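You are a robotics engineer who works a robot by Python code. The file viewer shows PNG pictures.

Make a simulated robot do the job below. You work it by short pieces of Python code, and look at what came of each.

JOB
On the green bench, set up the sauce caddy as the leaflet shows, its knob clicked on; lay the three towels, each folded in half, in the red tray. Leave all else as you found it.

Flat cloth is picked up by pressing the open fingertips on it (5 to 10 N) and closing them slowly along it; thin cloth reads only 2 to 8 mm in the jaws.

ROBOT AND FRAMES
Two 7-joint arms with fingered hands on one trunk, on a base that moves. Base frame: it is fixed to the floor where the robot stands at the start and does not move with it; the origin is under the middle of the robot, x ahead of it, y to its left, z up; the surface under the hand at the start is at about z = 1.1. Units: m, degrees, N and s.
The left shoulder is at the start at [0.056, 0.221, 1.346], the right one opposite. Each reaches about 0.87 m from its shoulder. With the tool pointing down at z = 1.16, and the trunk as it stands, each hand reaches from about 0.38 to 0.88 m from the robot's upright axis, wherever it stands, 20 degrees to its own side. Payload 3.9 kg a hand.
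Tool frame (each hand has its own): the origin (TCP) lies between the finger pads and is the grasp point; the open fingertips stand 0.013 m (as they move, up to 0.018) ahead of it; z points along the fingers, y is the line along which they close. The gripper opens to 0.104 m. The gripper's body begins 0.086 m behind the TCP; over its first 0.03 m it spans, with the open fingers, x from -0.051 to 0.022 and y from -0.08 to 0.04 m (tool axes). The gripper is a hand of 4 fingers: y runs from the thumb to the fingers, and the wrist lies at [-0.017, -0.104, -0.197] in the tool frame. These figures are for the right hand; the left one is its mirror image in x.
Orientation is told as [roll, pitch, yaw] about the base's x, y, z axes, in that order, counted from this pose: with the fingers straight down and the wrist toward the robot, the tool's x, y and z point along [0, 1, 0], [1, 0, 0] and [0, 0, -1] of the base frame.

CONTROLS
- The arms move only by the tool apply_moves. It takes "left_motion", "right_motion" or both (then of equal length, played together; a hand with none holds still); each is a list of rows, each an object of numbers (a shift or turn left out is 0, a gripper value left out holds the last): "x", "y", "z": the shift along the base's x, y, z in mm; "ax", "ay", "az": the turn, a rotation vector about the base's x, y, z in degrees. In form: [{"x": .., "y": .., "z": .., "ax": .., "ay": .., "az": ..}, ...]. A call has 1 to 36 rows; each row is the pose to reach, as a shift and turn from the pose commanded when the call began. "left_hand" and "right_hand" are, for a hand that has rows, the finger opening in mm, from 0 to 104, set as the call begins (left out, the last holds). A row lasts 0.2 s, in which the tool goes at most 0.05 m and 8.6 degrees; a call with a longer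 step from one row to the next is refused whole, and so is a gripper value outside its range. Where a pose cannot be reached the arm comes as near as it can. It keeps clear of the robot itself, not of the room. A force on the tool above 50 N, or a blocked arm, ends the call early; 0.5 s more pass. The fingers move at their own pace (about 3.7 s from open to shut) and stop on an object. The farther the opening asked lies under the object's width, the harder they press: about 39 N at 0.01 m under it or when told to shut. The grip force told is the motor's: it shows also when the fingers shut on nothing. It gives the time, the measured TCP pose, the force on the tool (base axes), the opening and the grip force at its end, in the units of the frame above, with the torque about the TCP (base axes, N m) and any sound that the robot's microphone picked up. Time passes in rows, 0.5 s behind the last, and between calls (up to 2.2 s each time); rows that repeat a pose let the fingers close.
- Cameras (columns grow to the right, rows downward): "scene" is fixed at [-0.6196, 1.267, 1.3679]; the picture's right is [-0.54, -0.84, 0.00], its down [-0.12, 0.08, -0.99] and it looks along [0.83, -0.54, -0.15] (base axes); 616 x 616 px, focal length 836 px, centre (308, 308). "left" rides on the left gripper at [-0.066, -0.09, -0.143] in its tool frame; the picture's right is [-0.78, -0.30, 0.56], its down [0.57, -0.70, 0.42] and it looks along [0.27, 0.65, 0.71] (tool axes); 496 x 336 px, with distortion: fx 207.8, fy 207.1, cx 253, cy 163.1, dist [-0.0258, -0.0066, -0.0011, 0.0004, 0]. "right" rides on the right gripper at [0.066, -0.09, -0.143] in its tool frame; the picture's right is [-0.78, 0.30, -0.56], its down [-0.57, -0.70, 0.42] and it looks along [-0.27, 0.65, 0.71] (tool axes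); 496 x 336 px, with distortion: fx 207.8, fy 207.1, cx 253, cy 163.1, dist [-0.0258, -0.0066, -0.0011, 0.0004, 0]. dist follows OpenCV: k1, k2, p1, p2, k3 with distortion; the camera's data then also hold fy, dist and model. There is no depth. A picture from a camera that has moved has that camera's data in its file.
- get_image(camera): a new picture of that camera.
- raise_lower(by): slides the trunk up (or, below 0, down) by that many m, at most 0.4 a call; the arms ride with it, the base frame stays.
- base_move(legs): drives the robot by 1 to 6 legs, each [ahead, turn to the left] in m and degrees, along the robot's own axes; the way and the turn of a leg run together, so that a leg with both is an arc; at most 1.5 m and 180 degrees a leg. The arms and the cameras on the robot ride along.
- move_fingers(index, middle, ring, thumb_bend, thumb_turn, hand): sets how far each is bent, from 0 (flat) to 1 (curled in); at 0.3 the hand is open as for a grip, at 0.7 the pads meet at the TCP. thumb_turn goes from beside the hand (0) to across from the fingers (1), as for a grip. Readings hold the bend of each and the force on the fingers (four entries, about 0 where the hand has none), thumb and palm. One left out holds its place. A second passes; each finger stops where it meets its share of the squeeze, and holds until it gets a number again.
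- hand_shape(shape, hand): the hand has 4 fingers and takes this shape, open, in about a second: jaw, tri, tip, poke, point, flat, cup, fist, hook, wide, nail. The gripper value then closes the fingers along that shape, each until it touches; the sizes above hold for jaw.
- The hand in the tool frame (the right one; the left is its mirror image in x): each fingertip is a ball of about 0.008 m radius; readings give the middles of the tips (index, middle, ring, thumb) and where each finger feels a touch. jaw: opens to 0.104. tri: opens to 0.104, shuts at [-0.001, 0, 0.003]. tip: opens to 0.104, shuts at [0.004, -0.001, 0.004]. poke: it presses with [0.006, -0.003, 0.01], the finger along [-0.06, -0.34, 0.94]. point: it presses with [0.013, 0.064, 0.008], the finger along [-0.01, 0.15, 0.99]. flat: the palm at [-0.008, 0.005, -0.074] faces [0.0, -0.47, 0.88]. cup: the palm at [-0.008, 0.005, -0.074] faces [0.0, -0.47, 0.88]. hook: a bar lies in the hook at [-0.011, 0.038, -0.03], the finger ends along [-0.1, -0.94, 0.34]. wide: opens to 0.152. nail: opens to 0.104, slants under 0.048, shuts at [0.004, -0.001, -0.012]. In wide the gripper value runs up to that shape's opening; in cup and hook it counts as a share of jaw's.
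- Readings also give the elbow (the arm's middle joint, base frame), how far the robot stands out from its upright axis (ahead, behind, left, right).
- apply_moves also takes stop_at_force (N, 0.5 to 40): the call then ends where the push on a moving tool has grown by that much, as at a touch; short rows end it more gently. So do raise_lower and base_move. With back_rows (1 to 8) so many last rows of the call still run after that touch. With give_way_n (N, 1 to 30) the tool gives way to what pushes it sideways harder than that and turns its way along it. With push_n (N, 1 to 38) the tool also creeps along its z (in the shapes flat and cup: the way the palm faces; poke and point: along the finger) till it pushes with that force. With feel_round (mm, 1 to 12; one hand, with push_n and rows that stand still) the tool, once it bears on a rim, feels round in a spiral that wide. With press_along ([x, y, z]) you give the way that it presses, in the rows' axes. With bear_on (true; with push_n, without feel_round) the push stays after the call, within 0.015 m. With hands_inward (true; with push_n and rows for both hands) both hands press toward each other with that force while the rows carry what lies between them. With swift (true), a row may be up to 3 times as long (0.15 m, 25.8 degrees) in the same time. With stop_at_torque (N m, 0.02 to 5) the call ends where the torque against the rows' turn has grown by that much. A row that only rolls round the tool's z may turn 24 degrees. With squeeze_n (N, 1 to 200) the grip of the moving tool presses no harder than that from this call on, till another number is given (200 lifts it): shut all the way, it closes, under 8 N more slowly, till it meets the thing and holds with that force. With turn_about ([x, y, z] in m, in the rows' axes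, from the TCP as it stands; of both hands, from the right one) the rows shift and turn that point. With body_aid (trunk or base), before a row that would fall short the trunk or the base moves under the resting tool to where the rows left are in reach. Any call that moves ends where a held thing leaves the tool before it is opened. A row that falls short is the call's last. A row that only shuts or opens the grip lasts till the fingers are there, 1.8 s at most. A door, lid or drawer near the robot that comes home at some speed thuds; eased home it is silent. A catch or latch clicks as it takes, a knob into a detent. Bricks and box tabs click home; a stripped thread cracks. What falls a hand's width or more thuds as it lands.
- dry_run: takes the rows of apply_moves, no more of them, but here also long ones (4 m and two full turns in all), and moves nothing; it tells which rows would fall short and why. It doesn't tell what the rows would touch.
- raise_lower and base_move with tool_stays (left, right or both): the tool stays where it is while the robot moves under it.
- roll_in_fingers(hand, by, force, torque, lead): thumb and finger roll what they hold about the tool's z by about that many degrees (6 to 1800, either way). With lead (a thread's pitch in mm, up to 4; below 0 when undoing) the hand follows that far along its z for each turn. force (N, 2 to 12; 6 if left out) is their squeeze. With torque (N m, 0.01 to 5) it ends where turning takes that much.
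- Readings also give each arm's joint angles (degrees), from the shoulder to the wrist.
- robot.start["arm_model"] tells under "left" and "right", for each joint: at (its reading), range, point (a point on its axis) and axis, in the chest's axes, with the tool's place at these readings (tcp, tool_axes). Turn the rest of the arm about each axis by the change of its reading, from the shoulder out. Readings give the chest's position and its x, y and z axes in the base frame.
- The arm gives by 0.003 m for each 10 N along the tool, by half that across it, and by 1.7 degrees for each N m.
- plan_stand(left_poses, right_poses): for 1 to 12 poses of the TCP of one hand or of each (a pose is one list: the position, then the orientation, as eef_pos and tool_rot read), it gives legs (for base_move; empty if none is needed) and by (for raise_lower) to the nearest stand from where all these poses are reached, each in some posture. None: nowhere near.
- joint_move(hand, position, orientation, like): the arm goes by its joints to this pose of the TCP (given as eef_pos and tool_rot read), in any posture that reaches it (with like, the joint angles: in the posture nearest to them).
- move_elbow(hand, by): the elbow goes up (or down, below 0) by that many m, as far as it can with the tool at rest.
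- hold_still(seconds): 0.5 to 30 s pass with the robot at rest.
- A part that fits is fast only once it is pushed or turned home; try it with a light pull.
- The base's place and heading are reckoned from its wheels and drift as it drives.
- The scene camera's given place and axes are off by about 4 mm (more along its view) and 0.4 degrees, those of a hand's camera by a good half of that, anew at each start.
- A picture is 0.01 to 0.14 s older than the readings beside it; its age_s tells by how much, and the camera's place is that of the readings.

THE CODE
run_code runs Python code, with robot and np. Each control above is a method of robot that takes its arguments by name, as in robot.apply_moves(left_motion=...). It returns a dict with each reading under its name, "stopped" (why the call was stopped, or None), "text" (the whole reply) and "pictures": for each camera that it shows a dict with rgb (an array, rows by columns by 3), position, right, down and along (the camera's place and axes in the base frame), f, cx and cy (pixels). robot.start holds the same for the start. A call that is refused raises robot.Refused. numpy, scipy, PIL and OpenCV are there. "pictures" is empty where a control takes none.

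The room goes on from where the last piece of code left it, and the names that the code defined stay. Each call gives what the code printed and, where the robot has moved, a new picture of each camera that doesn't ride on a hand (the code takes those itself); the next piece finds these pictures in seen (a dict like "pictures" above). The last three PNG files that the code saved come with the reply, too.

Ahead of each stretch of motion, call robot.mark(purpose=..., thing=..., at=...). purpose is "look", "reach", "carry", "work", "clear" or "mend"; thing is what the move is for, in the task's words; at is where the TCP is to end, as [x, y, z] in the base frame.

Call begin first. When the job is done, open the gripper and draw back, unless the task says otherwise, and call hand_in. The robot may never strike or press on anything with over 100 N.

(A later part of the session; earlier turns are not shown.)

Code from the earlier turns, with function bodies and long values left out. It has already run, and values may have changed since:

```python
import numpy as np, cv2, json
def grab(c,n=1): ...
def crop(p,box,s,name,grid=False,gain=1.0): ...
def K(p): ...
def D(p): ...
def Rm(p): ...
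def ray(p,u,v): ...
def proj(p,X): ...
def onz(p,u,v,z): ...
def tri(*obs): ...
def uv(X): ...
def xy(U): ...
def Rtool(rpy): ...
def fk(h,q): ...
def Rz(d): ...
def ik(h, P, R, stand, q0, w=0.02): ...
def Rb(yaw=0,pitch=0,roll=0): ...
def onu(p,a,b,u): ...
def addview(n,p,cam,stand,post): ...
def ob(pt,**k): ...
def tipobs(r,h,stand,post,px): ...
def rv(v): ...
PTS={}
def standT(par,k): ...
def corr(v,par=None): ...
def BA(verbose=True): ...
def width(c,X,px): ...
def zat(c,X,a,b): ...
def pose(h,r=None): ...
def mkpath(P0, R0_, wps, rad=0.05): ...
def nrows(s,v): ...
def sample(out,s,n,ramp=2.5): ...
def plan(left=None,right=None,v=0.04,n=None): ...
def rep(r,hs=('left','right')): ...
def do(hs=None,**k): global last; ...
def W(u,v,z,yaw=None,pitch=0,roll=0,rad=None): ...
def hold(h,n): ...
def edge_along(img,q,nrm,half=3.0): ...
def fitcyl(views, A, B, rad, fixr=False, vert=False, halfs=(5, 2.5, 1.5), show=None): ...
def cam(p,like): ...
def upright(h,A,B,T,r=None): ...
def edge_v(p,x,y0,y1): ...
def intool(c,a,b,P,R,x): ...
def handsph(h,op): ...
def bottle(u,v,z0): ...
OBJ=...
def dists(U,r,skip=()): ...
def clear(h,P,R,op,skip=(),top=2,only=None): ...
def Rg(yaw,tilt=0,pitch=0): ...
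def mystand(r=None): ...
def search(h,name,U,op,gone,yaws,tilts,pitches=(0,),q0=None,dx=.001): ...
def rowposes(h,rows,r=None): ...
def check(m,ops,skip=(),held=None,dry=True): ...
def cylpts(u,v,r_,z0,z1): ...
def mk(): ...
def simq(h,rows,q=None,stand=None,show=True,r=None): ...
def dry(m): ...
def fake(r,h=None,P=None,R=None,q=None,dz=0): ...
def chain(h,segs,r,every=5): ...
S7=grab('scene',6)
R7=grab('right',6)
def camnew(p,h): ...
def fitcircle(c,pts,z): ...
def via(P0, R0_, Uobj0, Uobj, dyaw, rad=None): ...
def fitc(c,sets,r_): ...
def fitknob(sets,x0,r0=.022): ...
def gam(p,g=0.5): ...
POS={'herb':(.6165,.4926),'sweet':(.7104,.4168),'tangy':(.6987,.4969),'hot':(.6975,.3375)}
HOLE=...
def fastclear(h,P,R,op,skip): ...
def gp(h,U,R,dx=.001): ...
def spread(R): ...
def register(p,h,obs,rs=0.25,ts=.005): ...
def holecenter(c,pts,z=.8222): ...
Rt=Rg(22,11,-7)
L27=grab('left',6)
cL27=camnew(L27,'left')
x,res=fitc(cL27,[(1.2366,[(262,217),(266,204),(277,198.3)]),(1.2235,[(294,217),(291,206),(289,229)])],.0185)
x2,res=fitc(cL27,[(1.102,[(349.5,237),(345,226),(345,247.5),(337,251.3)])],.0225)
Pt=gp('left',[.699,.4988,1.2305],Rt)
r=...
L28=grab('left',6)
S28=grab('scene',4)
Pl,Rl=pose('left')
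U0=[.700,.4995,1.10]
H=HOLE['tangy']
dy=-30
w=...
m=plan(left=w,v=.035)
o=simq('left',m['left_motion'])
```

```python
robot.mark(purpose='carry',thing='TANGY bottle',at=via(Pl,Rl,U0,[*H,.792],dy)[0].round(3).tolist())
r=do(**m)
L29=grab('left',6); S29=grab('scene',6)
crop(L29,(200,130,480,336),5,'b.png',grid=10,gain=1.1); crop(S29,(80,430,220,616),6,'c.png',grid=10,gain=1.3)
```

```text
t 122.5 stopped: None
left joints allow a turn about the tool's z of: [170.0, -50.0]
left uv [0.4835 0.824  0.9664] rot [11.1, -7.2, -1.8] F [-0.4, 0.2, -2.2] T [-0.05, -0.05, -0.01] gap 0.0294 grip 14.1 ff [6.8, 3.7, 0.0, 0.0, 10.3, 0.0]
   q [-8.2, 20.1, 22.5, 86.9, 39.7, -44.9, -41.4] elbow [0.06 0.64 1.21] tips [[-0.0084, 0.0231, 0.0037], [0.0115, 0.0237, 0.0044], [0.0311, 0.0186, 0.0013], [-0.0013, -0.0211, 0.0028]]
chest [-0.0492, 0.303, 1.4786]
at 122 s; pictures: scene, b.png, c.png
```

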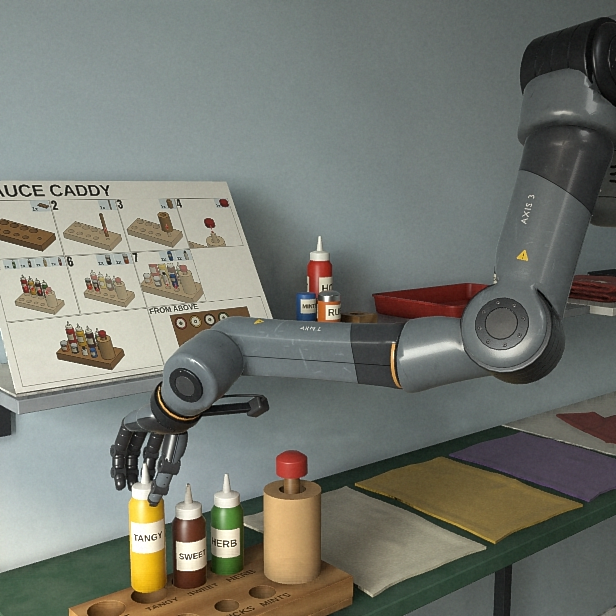

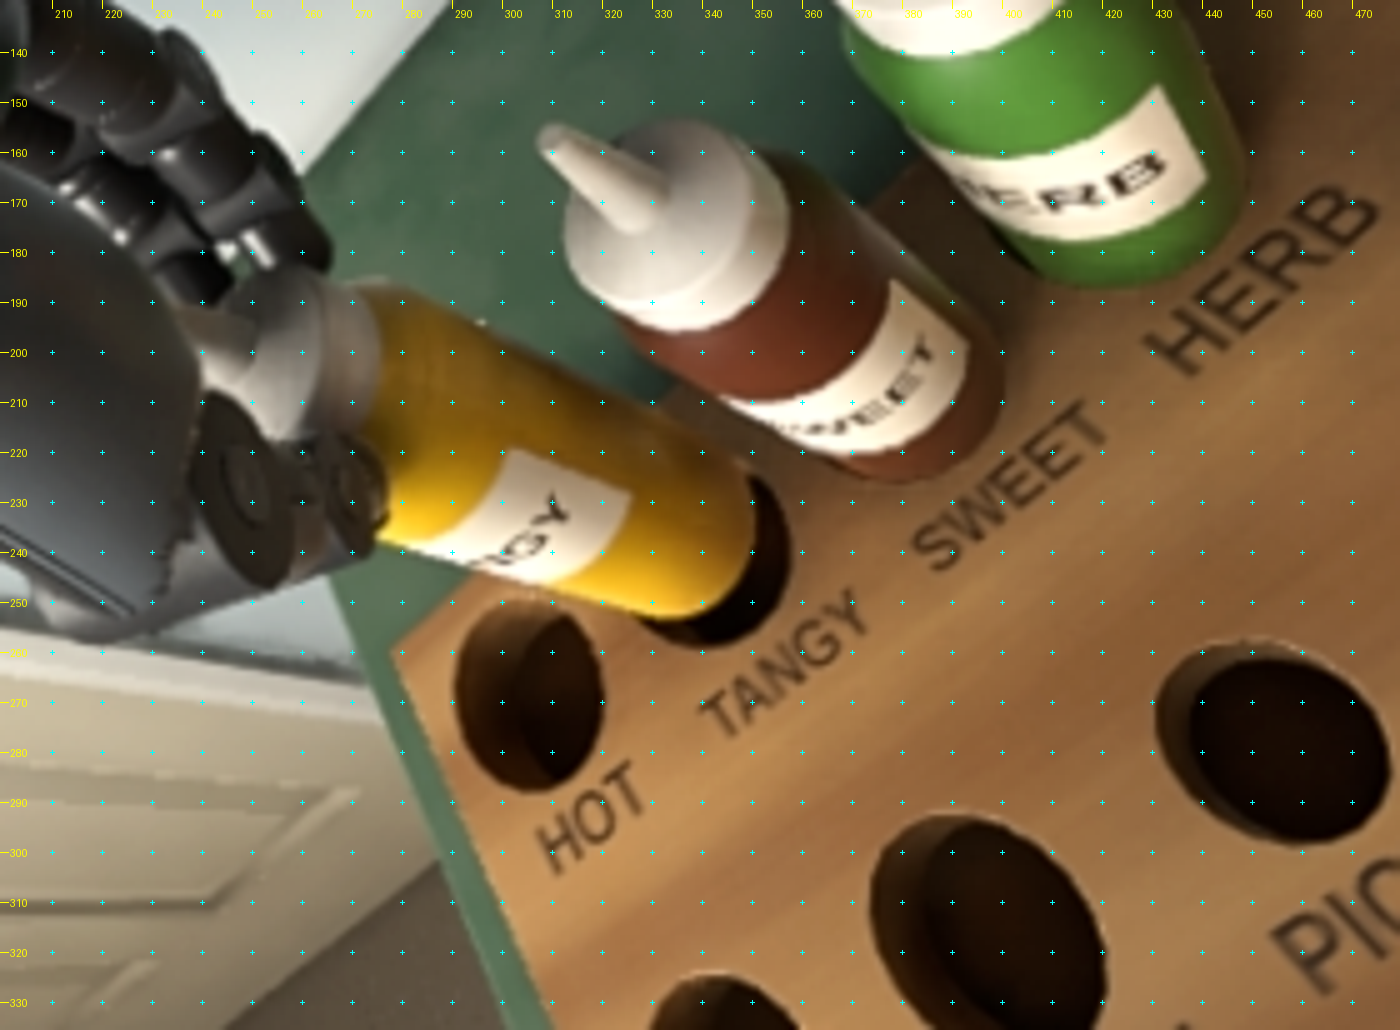

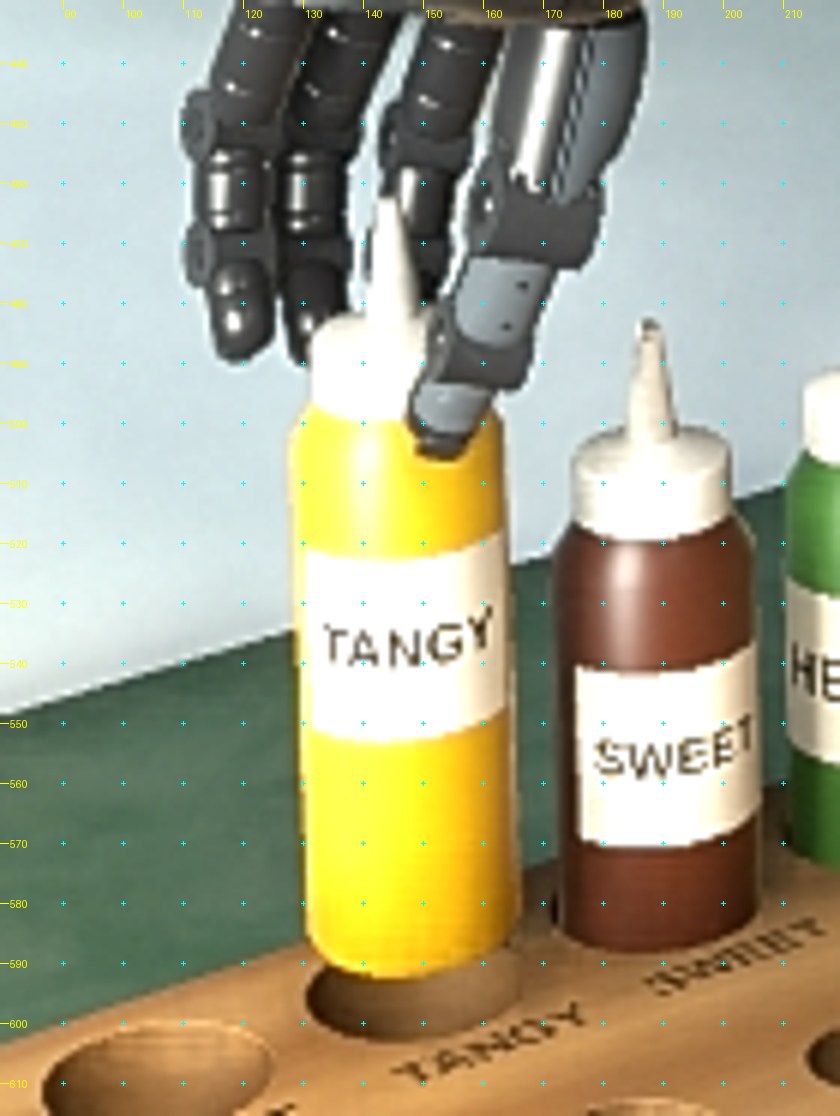

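```python
c0=camnew(L29,'left'); obs={}
for k,pts in {'hHOT':[(290.3,268),(304,249),(320.5,269),(306,288),(294,281),(316,255.5)],'hPICKS':[(430.5,273),(450,257),(477.7,283),(461,298.5),(440,290),(469,266)]}.items():
    obs[k],r_=holecenter(c0,pts); print(k,round(r_*2,4))
x,_=fitc(c0,[(.8222,[(328,254),(341,259),(352,253.5),(357.7,240),(351,225.5)])],.0243); obs['hTANGY']=tuple(proj(c0,[*x,.8222]))
x,rr__=fitcircle(c0,[(373.3,310),(378,298),(391,292),(408,299),(421,322),(380,330)],.8222); obs['hCHILI']=tuple(proj(c0,x)); print('chili hole',2*rr__)
c29,off=register(L29,'left',obs); cS29=cam(S29,'S')
A,B,rad=fitcyl([(cS29,(.845,.935),(1,-1)),(c29,(.84,.935),(1,-1))],xy([*H,.95]),xy([*H,.834]),.023,fixr=True,halfs=(3,2,1.5),show='a.png'); print('hole',uv(PTS['hTANGY']))
```

```text
hHOT 0.0478
hPICKS 0.0322
chili hole 0.04069800477074749
true minus told (uv, mm) [ 2.  -0.1 -0.6] rot [ 0.03 -0.    0.09] res [-0.5  0.1 -0.1 -0.2  0.5  0.3  0.1 -0.1]
n [48, 45] medres px 0.2 top [0.4895 0.8246 0.95  ] bottom [0.4888 0.8238 0.834 ] dia 0.046 tilt uv deg [0.34 0.35]
hole [0.485  0.8258 0.8222]
at 122 s; pictures: a.png
```

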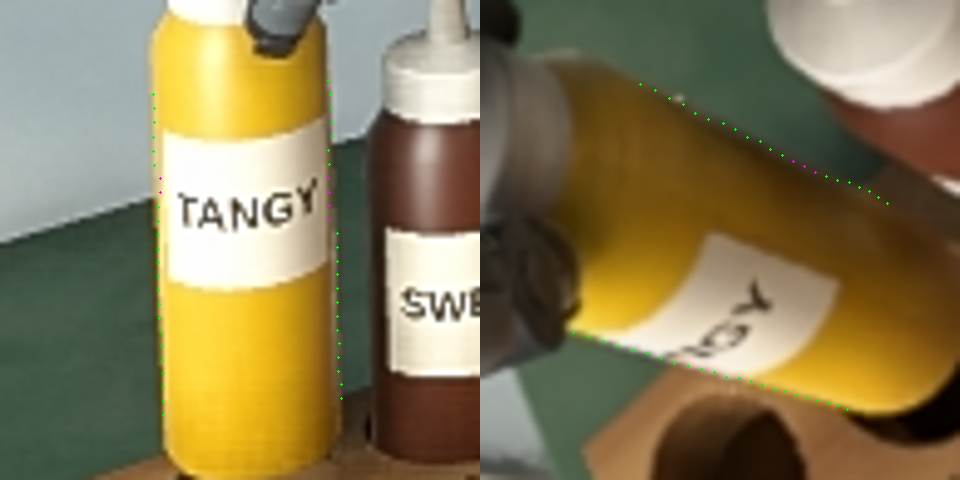

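```python
Pn,Rn=upright('left',A,B,PTS['hTANGY']+xy([.0006,0,0]))
m=plan(left=[(Pn+[0,0,.829],Rn,0.002),(Pn+[0,0,.786],Rn)],v=0.005)
r=do(**m,stop_at_force=4); print('foot z',r['left_eef_pos'][2]-Pn[2])
S30=grab('scene',4); crop(S30,(80,450,220,616),5,'c.png',grid=10,gain=1.1)
```

```text
t 125.4 stopped: stopped in row 12 (left hand): the force on the tool changed by as much as was asked; the commanded pose now lies on the row's line, as far along as the tool got
left joints allow a turn about the tool's z of: [100.0, -50.0]
stopped in row 12 (left hand): the force on the tool changed by as much as was asked; the commanded pose now lies on the row's line, as far along as the tool got
left uv [0.4803 0.8257 0.925 ] rot [11.5, -7.5, -1.9] F [0.0, 0.0, -0.5] T [-0.02, 0.06, 0.01] gap 0.0294 grip 13.6 ff [6.4, 4.7, 0.0, 0.1, 10.9, 0.0]
   q [-6.9, 20.2, 21.1, 79.1, 43.2, -38.6, -46.6] elbow [0.07 0.64 1.21] tips [[-0.0084, 0.0231, 0.0037], [0.0115, 0.0237, 0.0044], [0.0311, 0.0186, 0.0013], [0.0001, -0.0211, 0.0021]]
chest [-0.0487, 0.3032, 1.4788]
foot z 0.7926361768039893
at 125 s; pictures: scene, c.png
```

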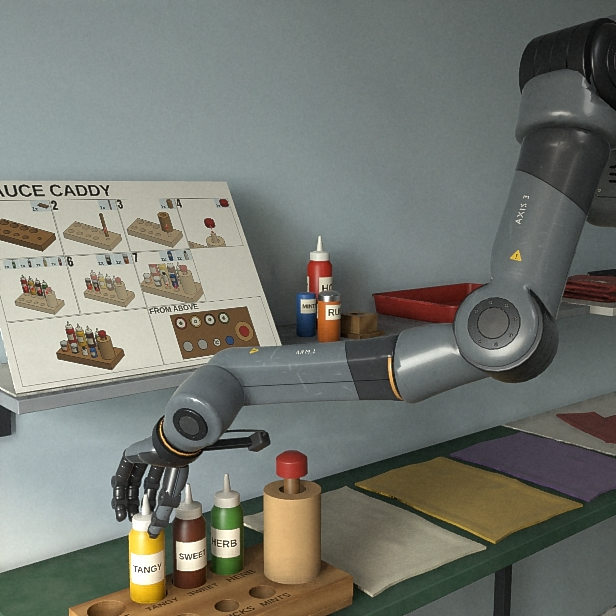

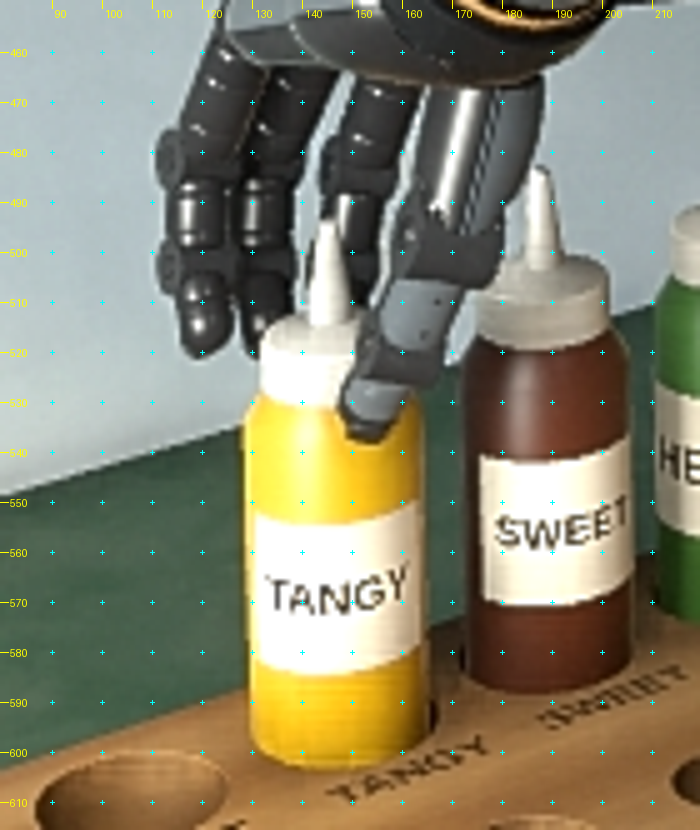

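```python
robot.mark(purpose='clear',thing='TANGY bottle',at=xy([.45,.87,.98]).round(3).tolist())
r=do(**hold('left',1),left_hand=50)
OBJ['tangy']=bottle(*HOLE['tangy'],.792)
Pl,Rl=pose('left'); Ro=Rg(52,-3,-2); Po=gp('left',[*POS['hot'],1.231],Ro)
w=[(Pl+xy([.002,0,.035]),Rl,.02),(Pl+xy([.0,.035,.045]),Rl,.02),(xy([.425,.84,1.04]),Rg(0,8,-5),.05),(xy([.445,.66,1.17]),Rg(12,3),.08),(xy([.53,.43,1.29]),Rg(35,0),.08),(Po+xy([-.025,.005,.08]),Ro,.04),(Po+[0,0,.055],Ro)]
m=plan(left=w); check(m,dict(left=50)); o=simq('left',m['left_motion']); print(max(a[0][3] for a in o),min(a[0][5] for a in o))
```

```text
t 126.7 stopped: None
left joints allow a turn about the tool's z of: [100.0, -50.0]
left uv [0.48   0.8254 0.925 ] rot [11.6, -7.5, -1.9] F [-0.3, -0.2, -0.2] T [0.0, -0.04, 0.0] gap 0.0487 grip 0.0 ff [0.1, 0.1, 0.0, 0.1, 0.0, 0.1]
   q [-6.9, 20.2, 21.1, 79.1, 43.3, -38.6, -46.6] elbow [0.07 0.64 1.21] tips [[-0.0105, 0.0319, 0.0043], [0.0108, 0.0333, 0.0039], [0.0313, 0.0322, 0.0006], [0.0018, -0.0334, 0.0031]]
chest [-0.049, 0.3027, 1.4788]
left 23 rows; clearance [(0, 3.7, 'tangy', 'index'), (1, 16.4, 'tangy', 'index'), (2, 19.8, 'tangy', 'index'), (21, 24.0, 'wall', 'index'), (22, 18.4, 'wall', 'index')]
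hand-hand min 0.306
every row is in reach
   0 [ -7.  20.  21.  81.  42. -40. -46.] 0.0 [0.07 0.64 1.21]
   4 [-17.  19.  27. 106.  34. -57. -25.] 0.0 [0.02 0.63 1.21]
   8 [-14.  10.  15. 129.  10. -79.   1.] 0.0 [0.03 0.59 1.2 ]
   12 [   2.    8.   -7.  131.  -14. -101.   27.] 0.0 [0.11 0.56 1.19]
   16 [  26.   -7.  -16.  110.  -34. -113.   44.] 0.0 [0.22 0.46 1.23]
   20 [  57.  -11.  -10.   65.  -31. -107.   73.] 0.0 [0.31 0.41 1.34]
   22 [  60.   -9.  -11.   55.  -27. -103.   78.] 0.0 [0.32 0.41 1.35]
133.2031153682485 -112.99999805935872
at 127 s; pictures: scene
```

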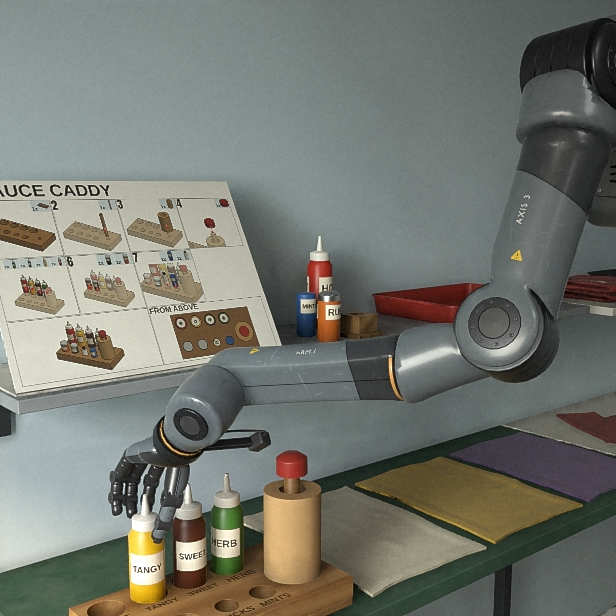

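```python
robot.mark(purpose='reach',thing='HOT bottle',at=Po.round(3).tolist())
r=do(**m)
L31=grab('left',6); S31=grab('scene',4)
crop(gam(L31,.7),(180,130,420,336),5,'b.png',grid=10)
```

```text
t 131.8 stopped: None
left joints allow a turn about the tool's z of: [150.0, -30.0]
left uv [0.6976 0.3374 1.2894] rot [-2.9, -2.2, 59.5] F [0.1, 0.1, -0.2] T [-0.01, 0.0, 0.0] gap 0.0487 grip 0.0 ff [0.0, 0.0, 0.0, 0.0, 0.0, 0.0]
   q [60.7, -1.3, -23.0, 58.6, -12.8, -106.1, 83.5] elbow [0.34 0.44 1.36] tips [[-0.0105, 0.0319, 0.0043], [0.0108, 0.0333, 0.0039], [0.0313, 0.0322, 0.0006], [0.0001, -0.0336, 0.0028]]
chest [-0.049, 0.3028, 1.4784]
at 132 s; pictures: scene, b.png
```

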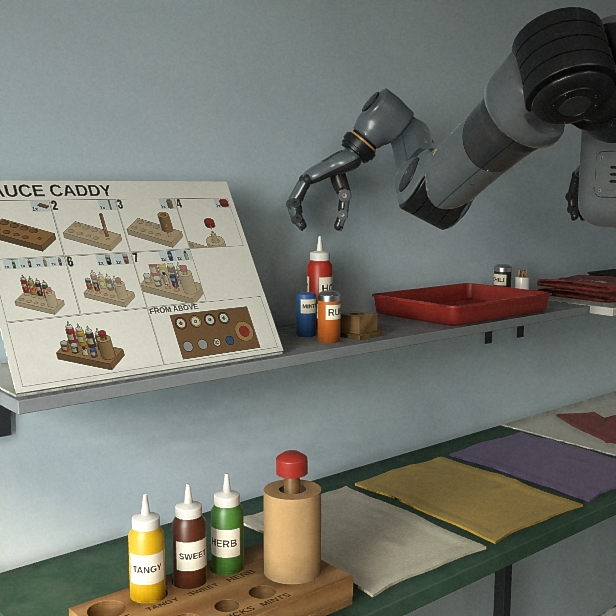

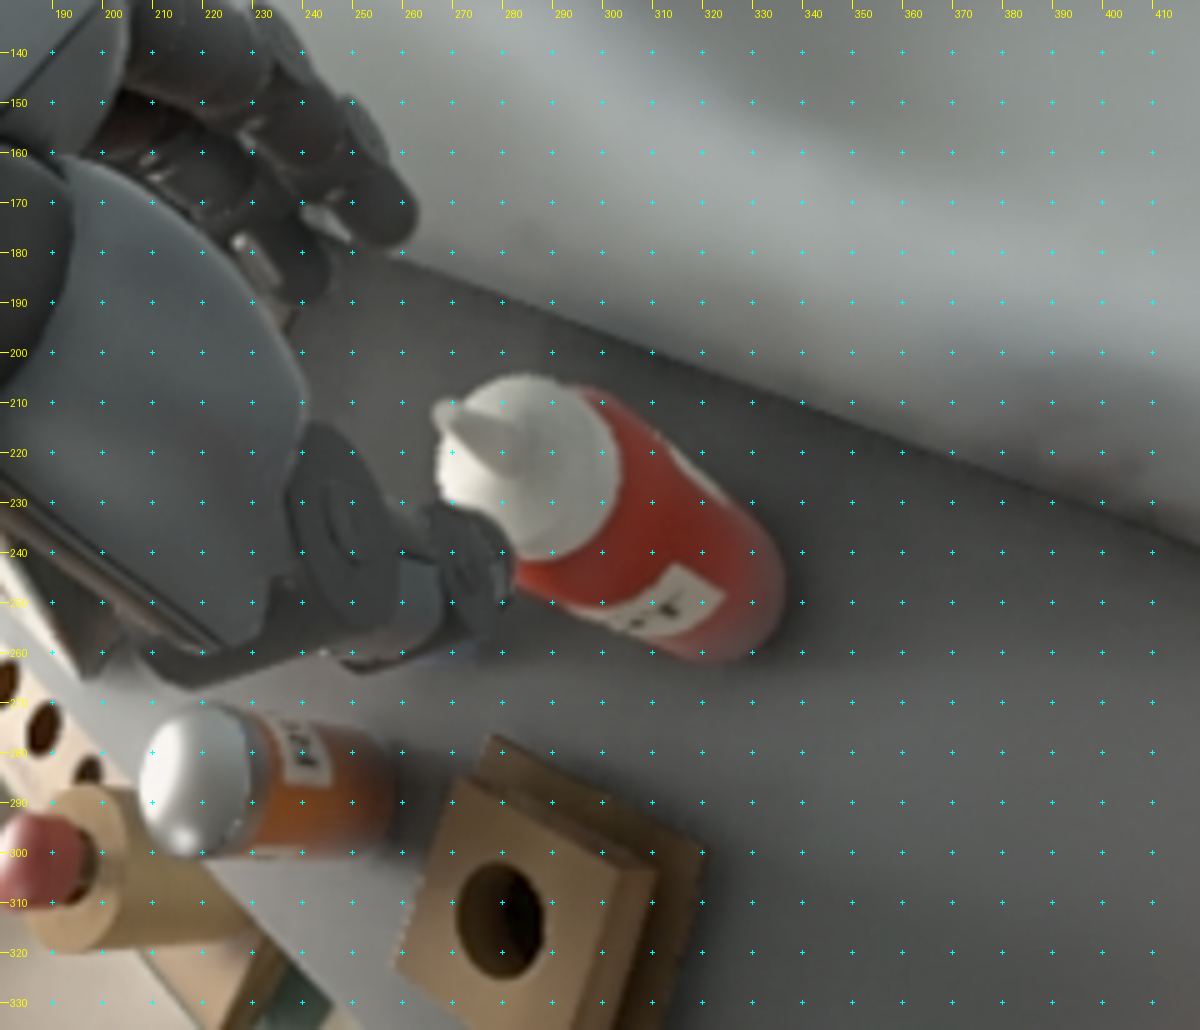

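```python
cL31=camnew(L31,'left')
tip=uv(onz(cL31,269,212,1.2675))
x,res=fitc(cL31,[(1.2366,[(266.5,223),(276,207.5),(285,204.3),(292,206)]),(1.2235,[(303.5,224),(298,236.5),(288,241.3)])],.0185); cap=uv([*x,0]); print(tip,cap,res)
Uh=(tip[:2]+cap[:2])/2
assert np.linalg.norm(Uh-POS['hot'])<.006
Po=gp('left',[*Uh,1.2305],Ro)
r=do(**plan(left=[(Po+[0,0,.035],Ro,.01),(Po,Ro)],v=0.02))
r=do(**hold('left',1),left_hand=22,squeeze_n=14)
L32=grab('left',6); S32=grab('scene',4)
crop(gam(L32,.7),(180,130,420,336),3,'b.png',grid=10); crop(S32,(270,190,370,350),5,'c.png',grid=10,gain=1.3)
Pl,Rl=pose('left'); U0=[*Uh,1.10]; H=HOLE['hot']; dy=-34
w=[via(Pl,Rl,U0,[Uh[0]-.002,Uh[1],1.20],0,.04),via(Pl,Rl,U0,[.60,.36,1.215],-15,.05),via(Pl,Rl,U0,[.50,.50,1.18],-28,.08),via(Pl,Rl,U0,[.46,.78,1.08],dy,.08),via(Pl,Rl,U0,[.435,.905,.93],dy,.06),via(Pl,Rl,U0,[.445,.90,.845],dy,.03),via(Pl,Rl,U0,[H[0]-.003,H[1]+.001,.834],dy)]
m=plan(left=w,v=.038); check(m,dict(left=30),skip=('hot',),held=('left',cylpts(*U0[:2],.023,1.10,1.22))); o=simq('left',m['left_motion']); print(max(a[0][3] for a in o),min(a[0][5] for a in o))
```

```text
[0.6989 0.338  1.2675] [0.6987 0.3393 0.    ] [-0.1 -1.2 -0.3  0.2 -0.2 -0.6 -0.7]
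t 133.1 stopped: None
left joints allow a turn about the tool's z of: [150.0, -30.0]
left uv [0.6999 0.338  1.233 ] rot [-3.4, -1.7, 59.5] F [-0.4, 0.0, -0.1] T [0.0, -0.04, -0.01] gap 0.0487 grip 0.0 ff [0.1, 0.1, 0.0, 0.1, 0.1, 0.1]
   q [56.5, 0.2, -28.1, 57.5, -9.6, -100.9, 88.4] elbow [0.33 0.45 1.34] tips [[-0.0105, 0.0319, 0.0043], [0.0108, 0.0333, 0.0039], [0.0313, 0.0322, 0.0006], [0.0001, -0.0336, 0.0028]]
chest [-0.0487, 0.3029, 1.4788]
t 134.4 stopped: None
left joints allow a turn about the tool's z of: [150.0, -30.0]
left uv [0.6995 0.3371 1.2332] rot [-3.4, -1.6, 59.5] F [-0.2, -0.3, -0.1] T [0.01, 0.01, 0.02] gap 0.03 grip 12.0 ff [5.2, 3.8, 0.0, 0.0, 9.1, 0.0]
   q [56.5, 0.1, -28.0, 57.4, -9.6, -100.9, 88.4] elbow [0.33 0.45 1.34] tips [[-0.0089, 0.023, 0.0037], [0.0107, 0.024, 0.0039], [0.0308, 0.0198, 0.0001], [-0.0007, -0.021, 0.0032]]
chest [-0.0488, 0.3025, 1.4788]
left 28 rows; clearance [(0, 21.1, 'wall', 'index'), (1, 21.6, 'wall', 'index'), (2, 22.7, 'wall', 'index')]
  held [(0, np.float64(7.5), 'shelf'), (6, np.float64(22.6), 'rub'), (7, np.float64(15.4), 'rub'), (8, np.float64(18.3), 'rub'), (25, np.float64(22.8), 'board'), (26, np.float64(15.0), 'board'), (27, np.float64(13.0), 'board')]
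hand-hand min 0.312
every row is in reach
   0 [  57.   -0.  -27.   57.  -10. -102.   88.] 0.0 [0.33 0.45 1.34]
   4 [  53.   -6.  -15.   79.  -25. -113.   65.] 0.0 [0.31 0.43 1.32]
   8 [  28.  -11.  -10.  116.  -35. -112.   32.] 0.0 [0.22 0.44 1.24]
   12 [  15.   -7.    6.  133.  -20. -107.   11.] 0.0 [0.17 0.48 1.21]
   16 [  12.   -0.   32.  128.    2. -100.   -5.] 0.0 [0.16 0.53 1.2 ]
   20 [  9.   6.  48. 111.  15. -86. -20.] 0.0 [0.14 0.57 1.2 ]
   24 [ 14.   9.  60.  84.  19. -69. -37.] 0.0 [0.16 0.58 1.21]
   27 [ 17.  11.  56.  72.  17. -59. -36.] 0.0 [0.18 0.59 1.22]
132.86712182784078 -112.99984909146075
at 134 s; pictures: scene, b.png, c.png
```

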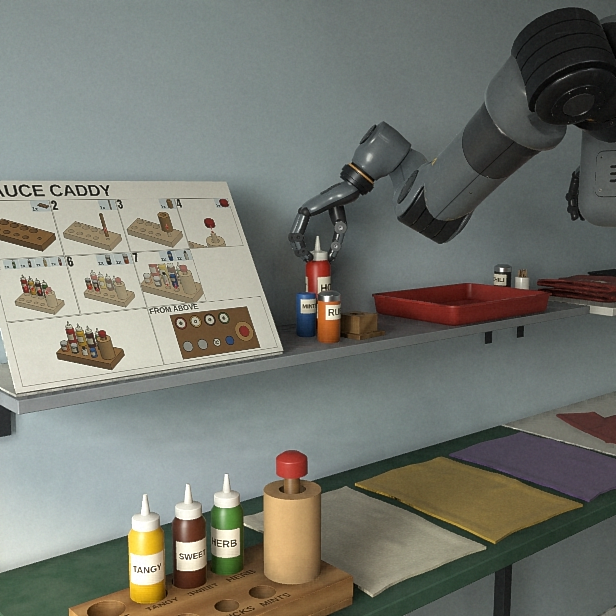

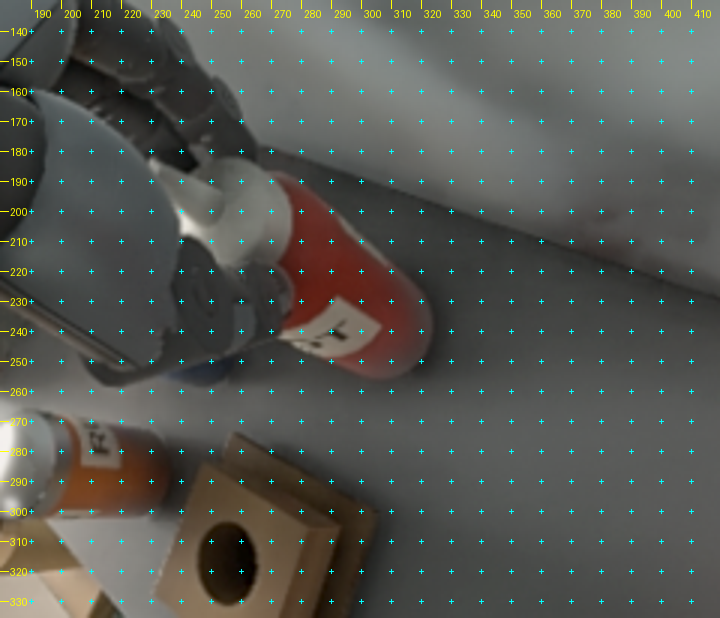

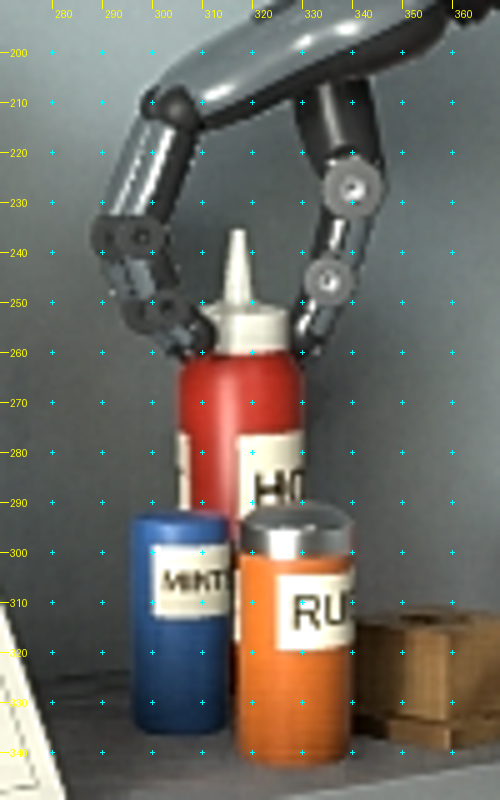

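```python
w=[via(Pl,Rl,U0,[Uh[0]-.002,Uh[1],1.172],0,.035),via(Pl,Rl,U0,[.49,.335,1.175],-20,.07),via(Pl,Rl,U0,[.48,.56,1.15],-30,.08),via(Pl,Rl,U0,[.46,.78,1.07],dy,.08),via(Pl,Rl,U0,[.435,.905,.93],dy,.06),via(Pl,Rl,U0,[.445,.90,.845],dy,.03),via(Pl,Rl,U0,[H[0]-.003,H[1]+.001,.834],dy)]
m=plan(left=w,v=.038); check(m,dict(left=30),skip=('hot',),held=('left',cylpts(*U0[:2],.023,1.10,1.22))); o=simq('left',m['left_motion']); print(max(a[0][3] for a in o),min(a[0][5] for a in o))
assert 'every row' in dry(m)
robot.mark(purpose='carry',thing='HOT bottle',at=via(Pl,Rl,U0,[*H,.792],dy)[0].round(3).tolist())
r=do(**m)
L33=grab('left',6); S33=grab('scene',6)
crop(L33,(200,130,480,336),5,'b.png',grid=10,gain=1.1); crop(S33,(40,440,180,616),6,'c.png',grid=10,gain=1.2)
```

```text
left 29 rows; clearance [(0, 21.2, 'wall', 'index'), (1, 21.8, 'wall', 'index')]
  held [(0, np.float64(7.5), 'shelf'), (26, np.float64(22.8), 'board'), (27, np.float64(15.0), 'board'), (28, np.float64(13.0), 'board')]
hand-hand min 0.27
every row is in reach
   0 [  57.   -0.  -27.   57.  -10. -102.   88.] 0.0 [0.33 0.45 1.34]
   4 [  45.  -11.  -17.   84.  -32. -112.   66.] 0.0 [0.28 0.42 1.29]
   8 [  18.  -18.  -24.  119.  -45. -112.   38.] 0.0 [0.17 0.41 1.23]
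   12 [  13.  -11.   -3.  133.  -28. -107.   16.] 0.0 [0.16 0.46 1.21]
   16 [  11.   -5.   25.  132.   -6. -100.   -2.] 0.0 [0.16 0.5  1.2 ]
   20 [ 10.   4.  45. 116.  12. -90. -17.] 0.0 [0.15 0.56 1.2 ]
   24 [ 16.   7.  62.  90.  16. -75. -37.] 0.0 [0.17 0.58 1.21]
   28 [ 20.   9.  62.  71.  14. -60. -40.] 0.0 [0.2  0.58 1.22]
134.19737530987712 -112.99849662821137
t 142.8 stopped: None
left joints allow a turn about the tool's z of: [10.0, -120.0]
left uv [0.4827 0.8875 0.9665] rot [-3.1, -1.6, 25.2] F [0.1, -0.1, -2.3] T [-0.01, -0.01, 0.01] gap 0.0273 grip 14.3 ff [7.2, 5.1, 0.1, 0.1, 11.5, 0.0]
   q [-9.5, 48.3, -1.1, 75.5, 46.7, -32.2, 11.8] elbow [0.07 0.74 1.28] tips [[-0.0089, 0.023, 0.0037], [0.0107, 0.024, 0.0039], [0.0305, 0.0167, 0.0001], [-0.0007, -0.021, 0.0032]]
chest [-0.049, 0.3033, 1.4785]
at 143 s; pictures: scene, b.png, c.png
```

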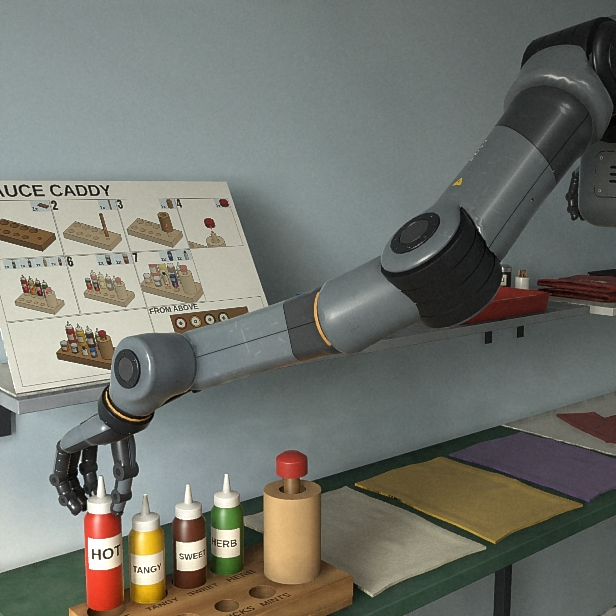

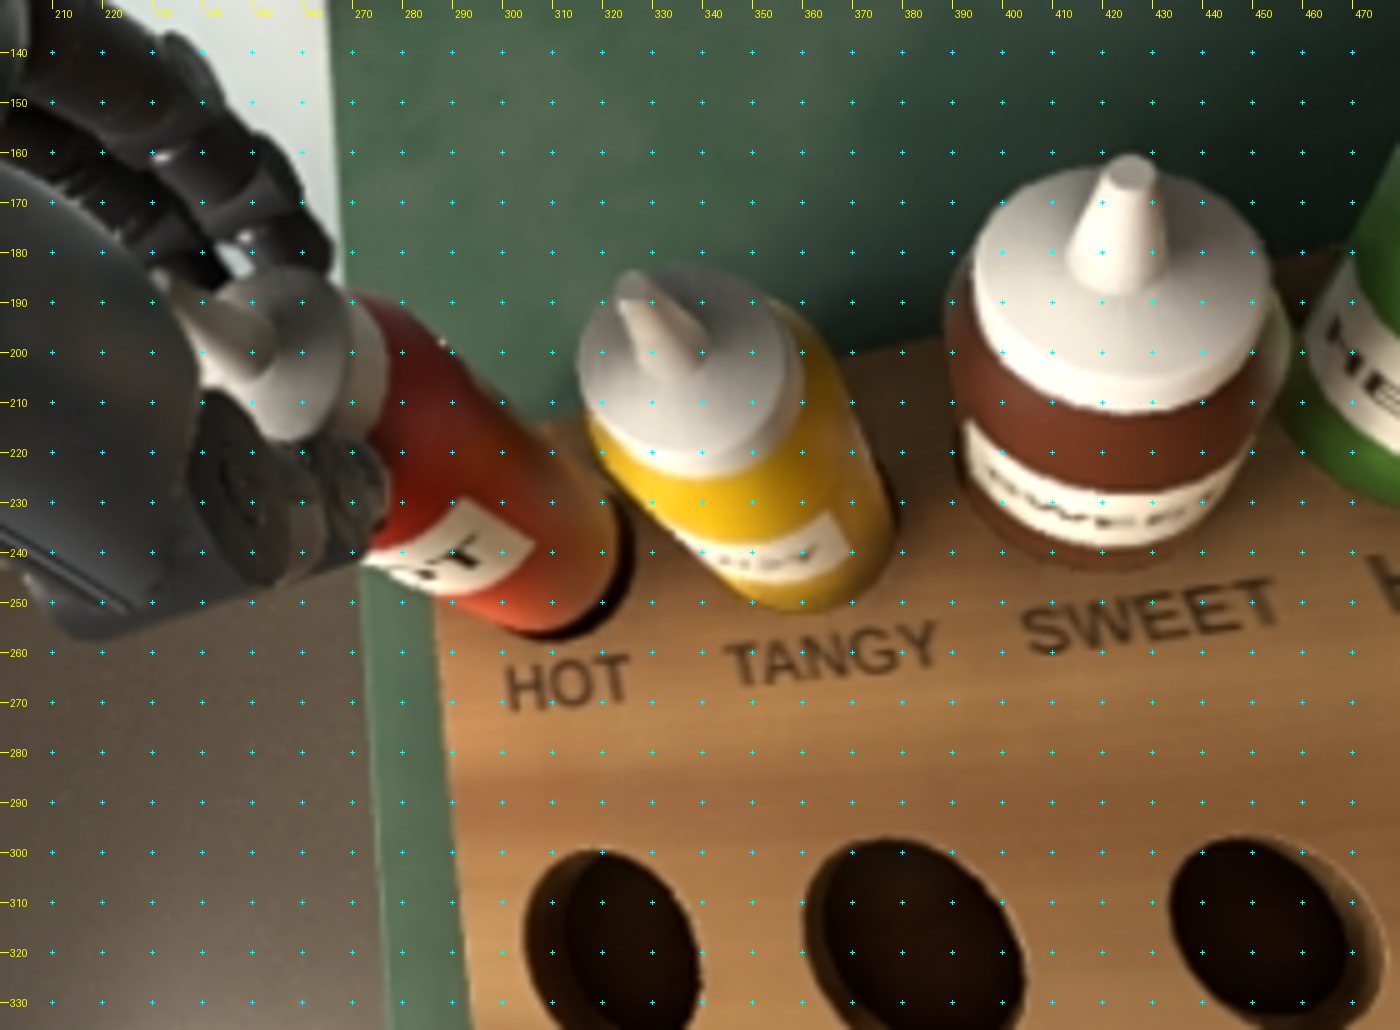

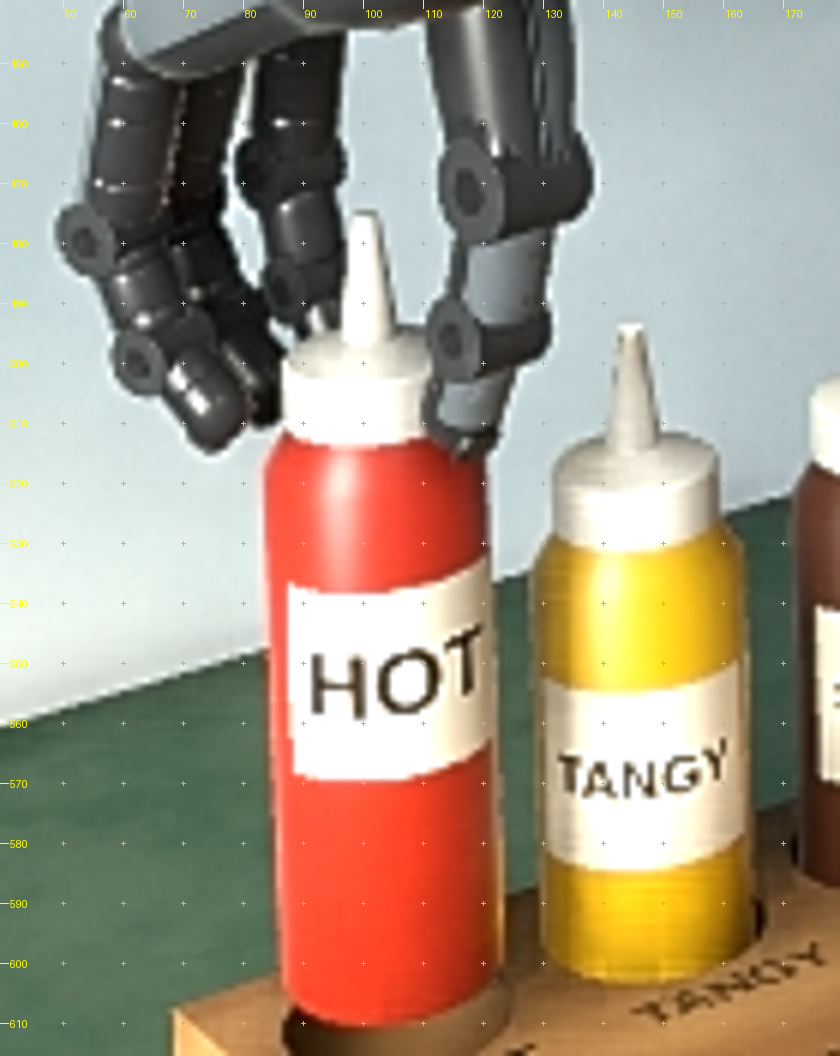

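```python
c0=camnew(L33,'left'); obs={}
for k,pts in {'hRUB':[(304.3,316),(309,303),(318,299.3),(333,307),(339.8,324),(309,332)],'hCHILI':[(360,314),(365,302),(377,297),(395,305),(405,324),(366,330)],'hPICKS':[(433.3,311),(437,301.5),(448,297),(467,304),(476.5,321),(440,327)]}.items():
    obs[k],r_=holecenter(c0,pts); print(k,round(r_*2,4))
x,res=fitc(c0,[(.8222,[(303,255.7),(311,257.7),(321,252),(326.5,240),(323,229)])],.0243); obs['hHOT']=tuple(proj(c0,[*x,.8222])); print(res)
c33,off=register(L33,'left',obs); cS33=cam(S33,'S')
A,B,rad=fitcyl([(cS33,(.845,.935),(1,-1)),(c33,(.84,.92),(1,-1))],xy([*H,.95]),xy([*H,.834]),.023,fixr=True,halfs=(3,2,1.5),show='a.png'); print('hole',uv(PTS['hHOT']))
```

```text
hRUB 0.0401
hCHILI 0.0399
hPICKS 0.0323
[-0.6  0.5 -0.3  0.3 -0.4]
true minus told (uv, mm) [ 0.9 -2.  -1.7] rot [-0.05  0.05  0.34] res [-0.3  0.5 -0.3  0.1  0.1 -0.8  0.6  0.4]
n [48, 47] medres px 0.27 top [0.4861 0.8887 0.95  ] bottom [0.4855 0.8892 0.834 ] dia 0.046 tilt uv deg [ 0.28 -0.25]
hole [0.4856 0.8881 0.8224]
at 143 s; pictures: a.png
```

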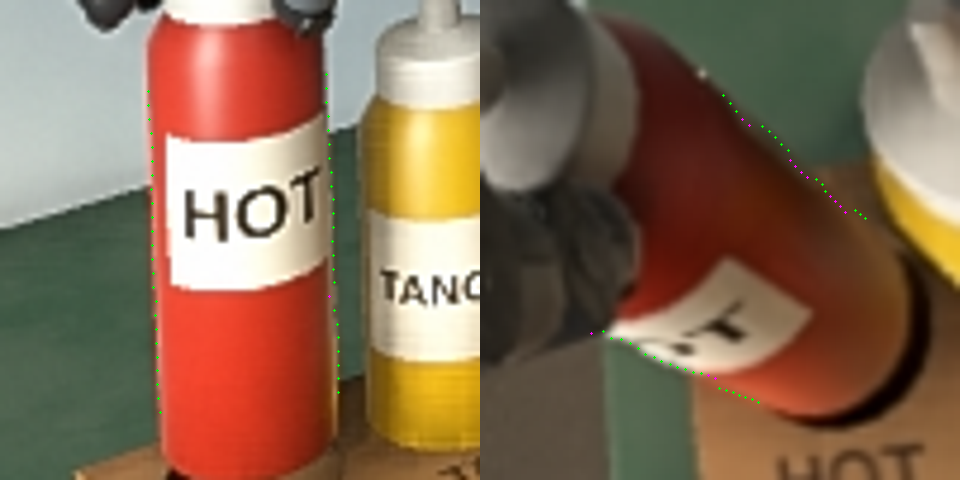

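```python
Pn,Rn=upright('left',A,B,PTS['hHOT'])
m=plan(left=[(Pn+[0,0,.829],Rn,0.002),(Pn+[0,0,.786],Rn)],v=0.005); print(dry(m))
r=do(**m,stop_at_force=4); print('foot z',r['left_eef_pos'][2]-Pn[2])
S34=grab('scene',4); crop(S34,(40,460,180,616),5,'c.png',grid=10,gain=1.1)
```

```text
every row is in reach
t 145.6 stopped: stopped in row 11 (left hand): the force on the tool changed by as much as was asked; the commanded pose now lies on the row's line, as far along as the tool got
left joints allow a turn about the tool's z of: [0.0, -110.0]
stopped in row 11 (left hand): the force on the tool changed by as much as was asked; the commanded pose now lies on the row's line, as far along as the tool got
left uv [0.4824 0.8882 0.9268] rot [-3.5, -1.8, 25.2] F [-0.1, -0.1, -1.4] T [-0.03, -0.03, 0.0] gap 0.0273 grip 13.8 ff [7.1, 5.1, 0.0, 0.1, 11.5, 0.1]
   q [-5.3, 45.8, -4.4, 66.7, 50.1, -27.2, 6.4] elbow [0.09 0.73 1.27] tips [[-0.0089, 0.023, 0.0037], [0.0107, 0.024, 0.0039], [0.0305, 0.0167, 0.0001], [-0.0007, -0.021, 0.0032]]
chest [-0.0485, 0.3034, 1.4785]
foot z 0.7943091370315054
at 146 s; pictures: scene, c.png
```

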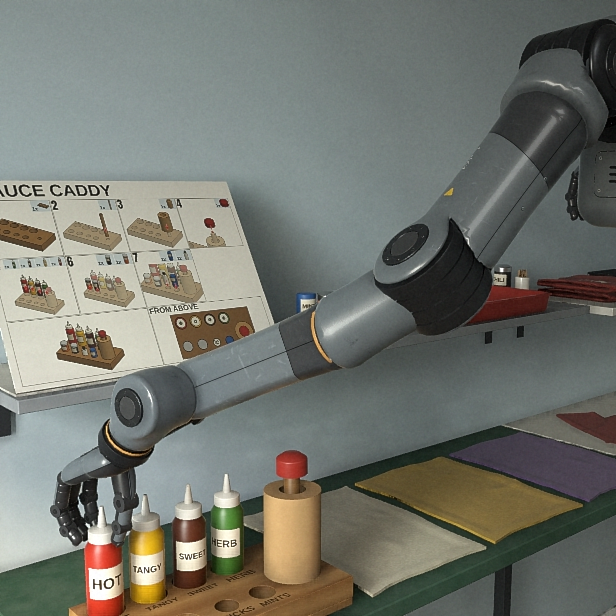

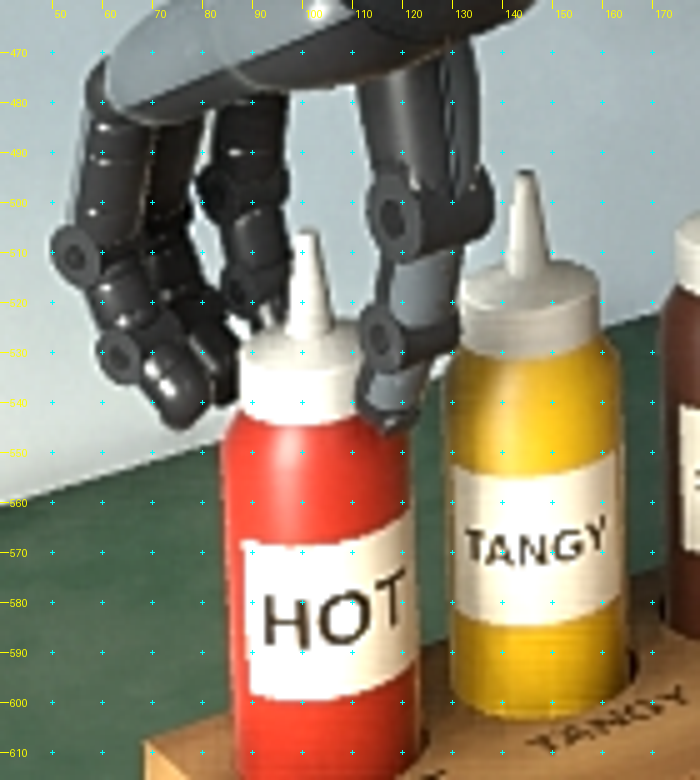

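```python
robot.mark(purpose='clear',thing='HOT bottle',at=xy([.45,.92,.98]).round(3).tolist())
r=do(**hold('left',1),left_hand=52)
OBJ['hot']=bottle(*HOLE['hot'],.792)
R35=grab('right',8)
crop(gam(R7,.8),(190,100,260,190),12,'a.png',grid=10); crop(gam(R35,.8),(180,80,260,190),10,'b.png',grid=10); crop(gam(S7,.8),(480,255,550,310),14,'c.png',grid=10)
```

```text
t 146.9 stopped: None
left joints allow a turn about the tool's z of: [0.0, -110.0]
left uv [0.4816 0.8869 0.9269] rot [-3.5, -1.8, 25.2] F [0.1, 0.2, -0.1] T [-0.04, 0.0, -0.01] gap 0.0506 grip 0.0 ff [0.0, 0.0, 0.1, 0.0, 0.0, 0.0]
   q [-5.4, 45.7, -4.4, 66.9, 49.8, -27.1, 6.5] elbow [0.09 0.73 1.27] tips [[-0.0099, 0.0349, 0.0047], [0.011, 0.0333, 0.003], [0.0322, 0.0339, 0.0005], [-0.0004, -0.0348, 0.0034]]
chest [-0.0487, 0.3028, 1.4786]
at 147 s; pictures: scene, a.png, b.png, c.png
```

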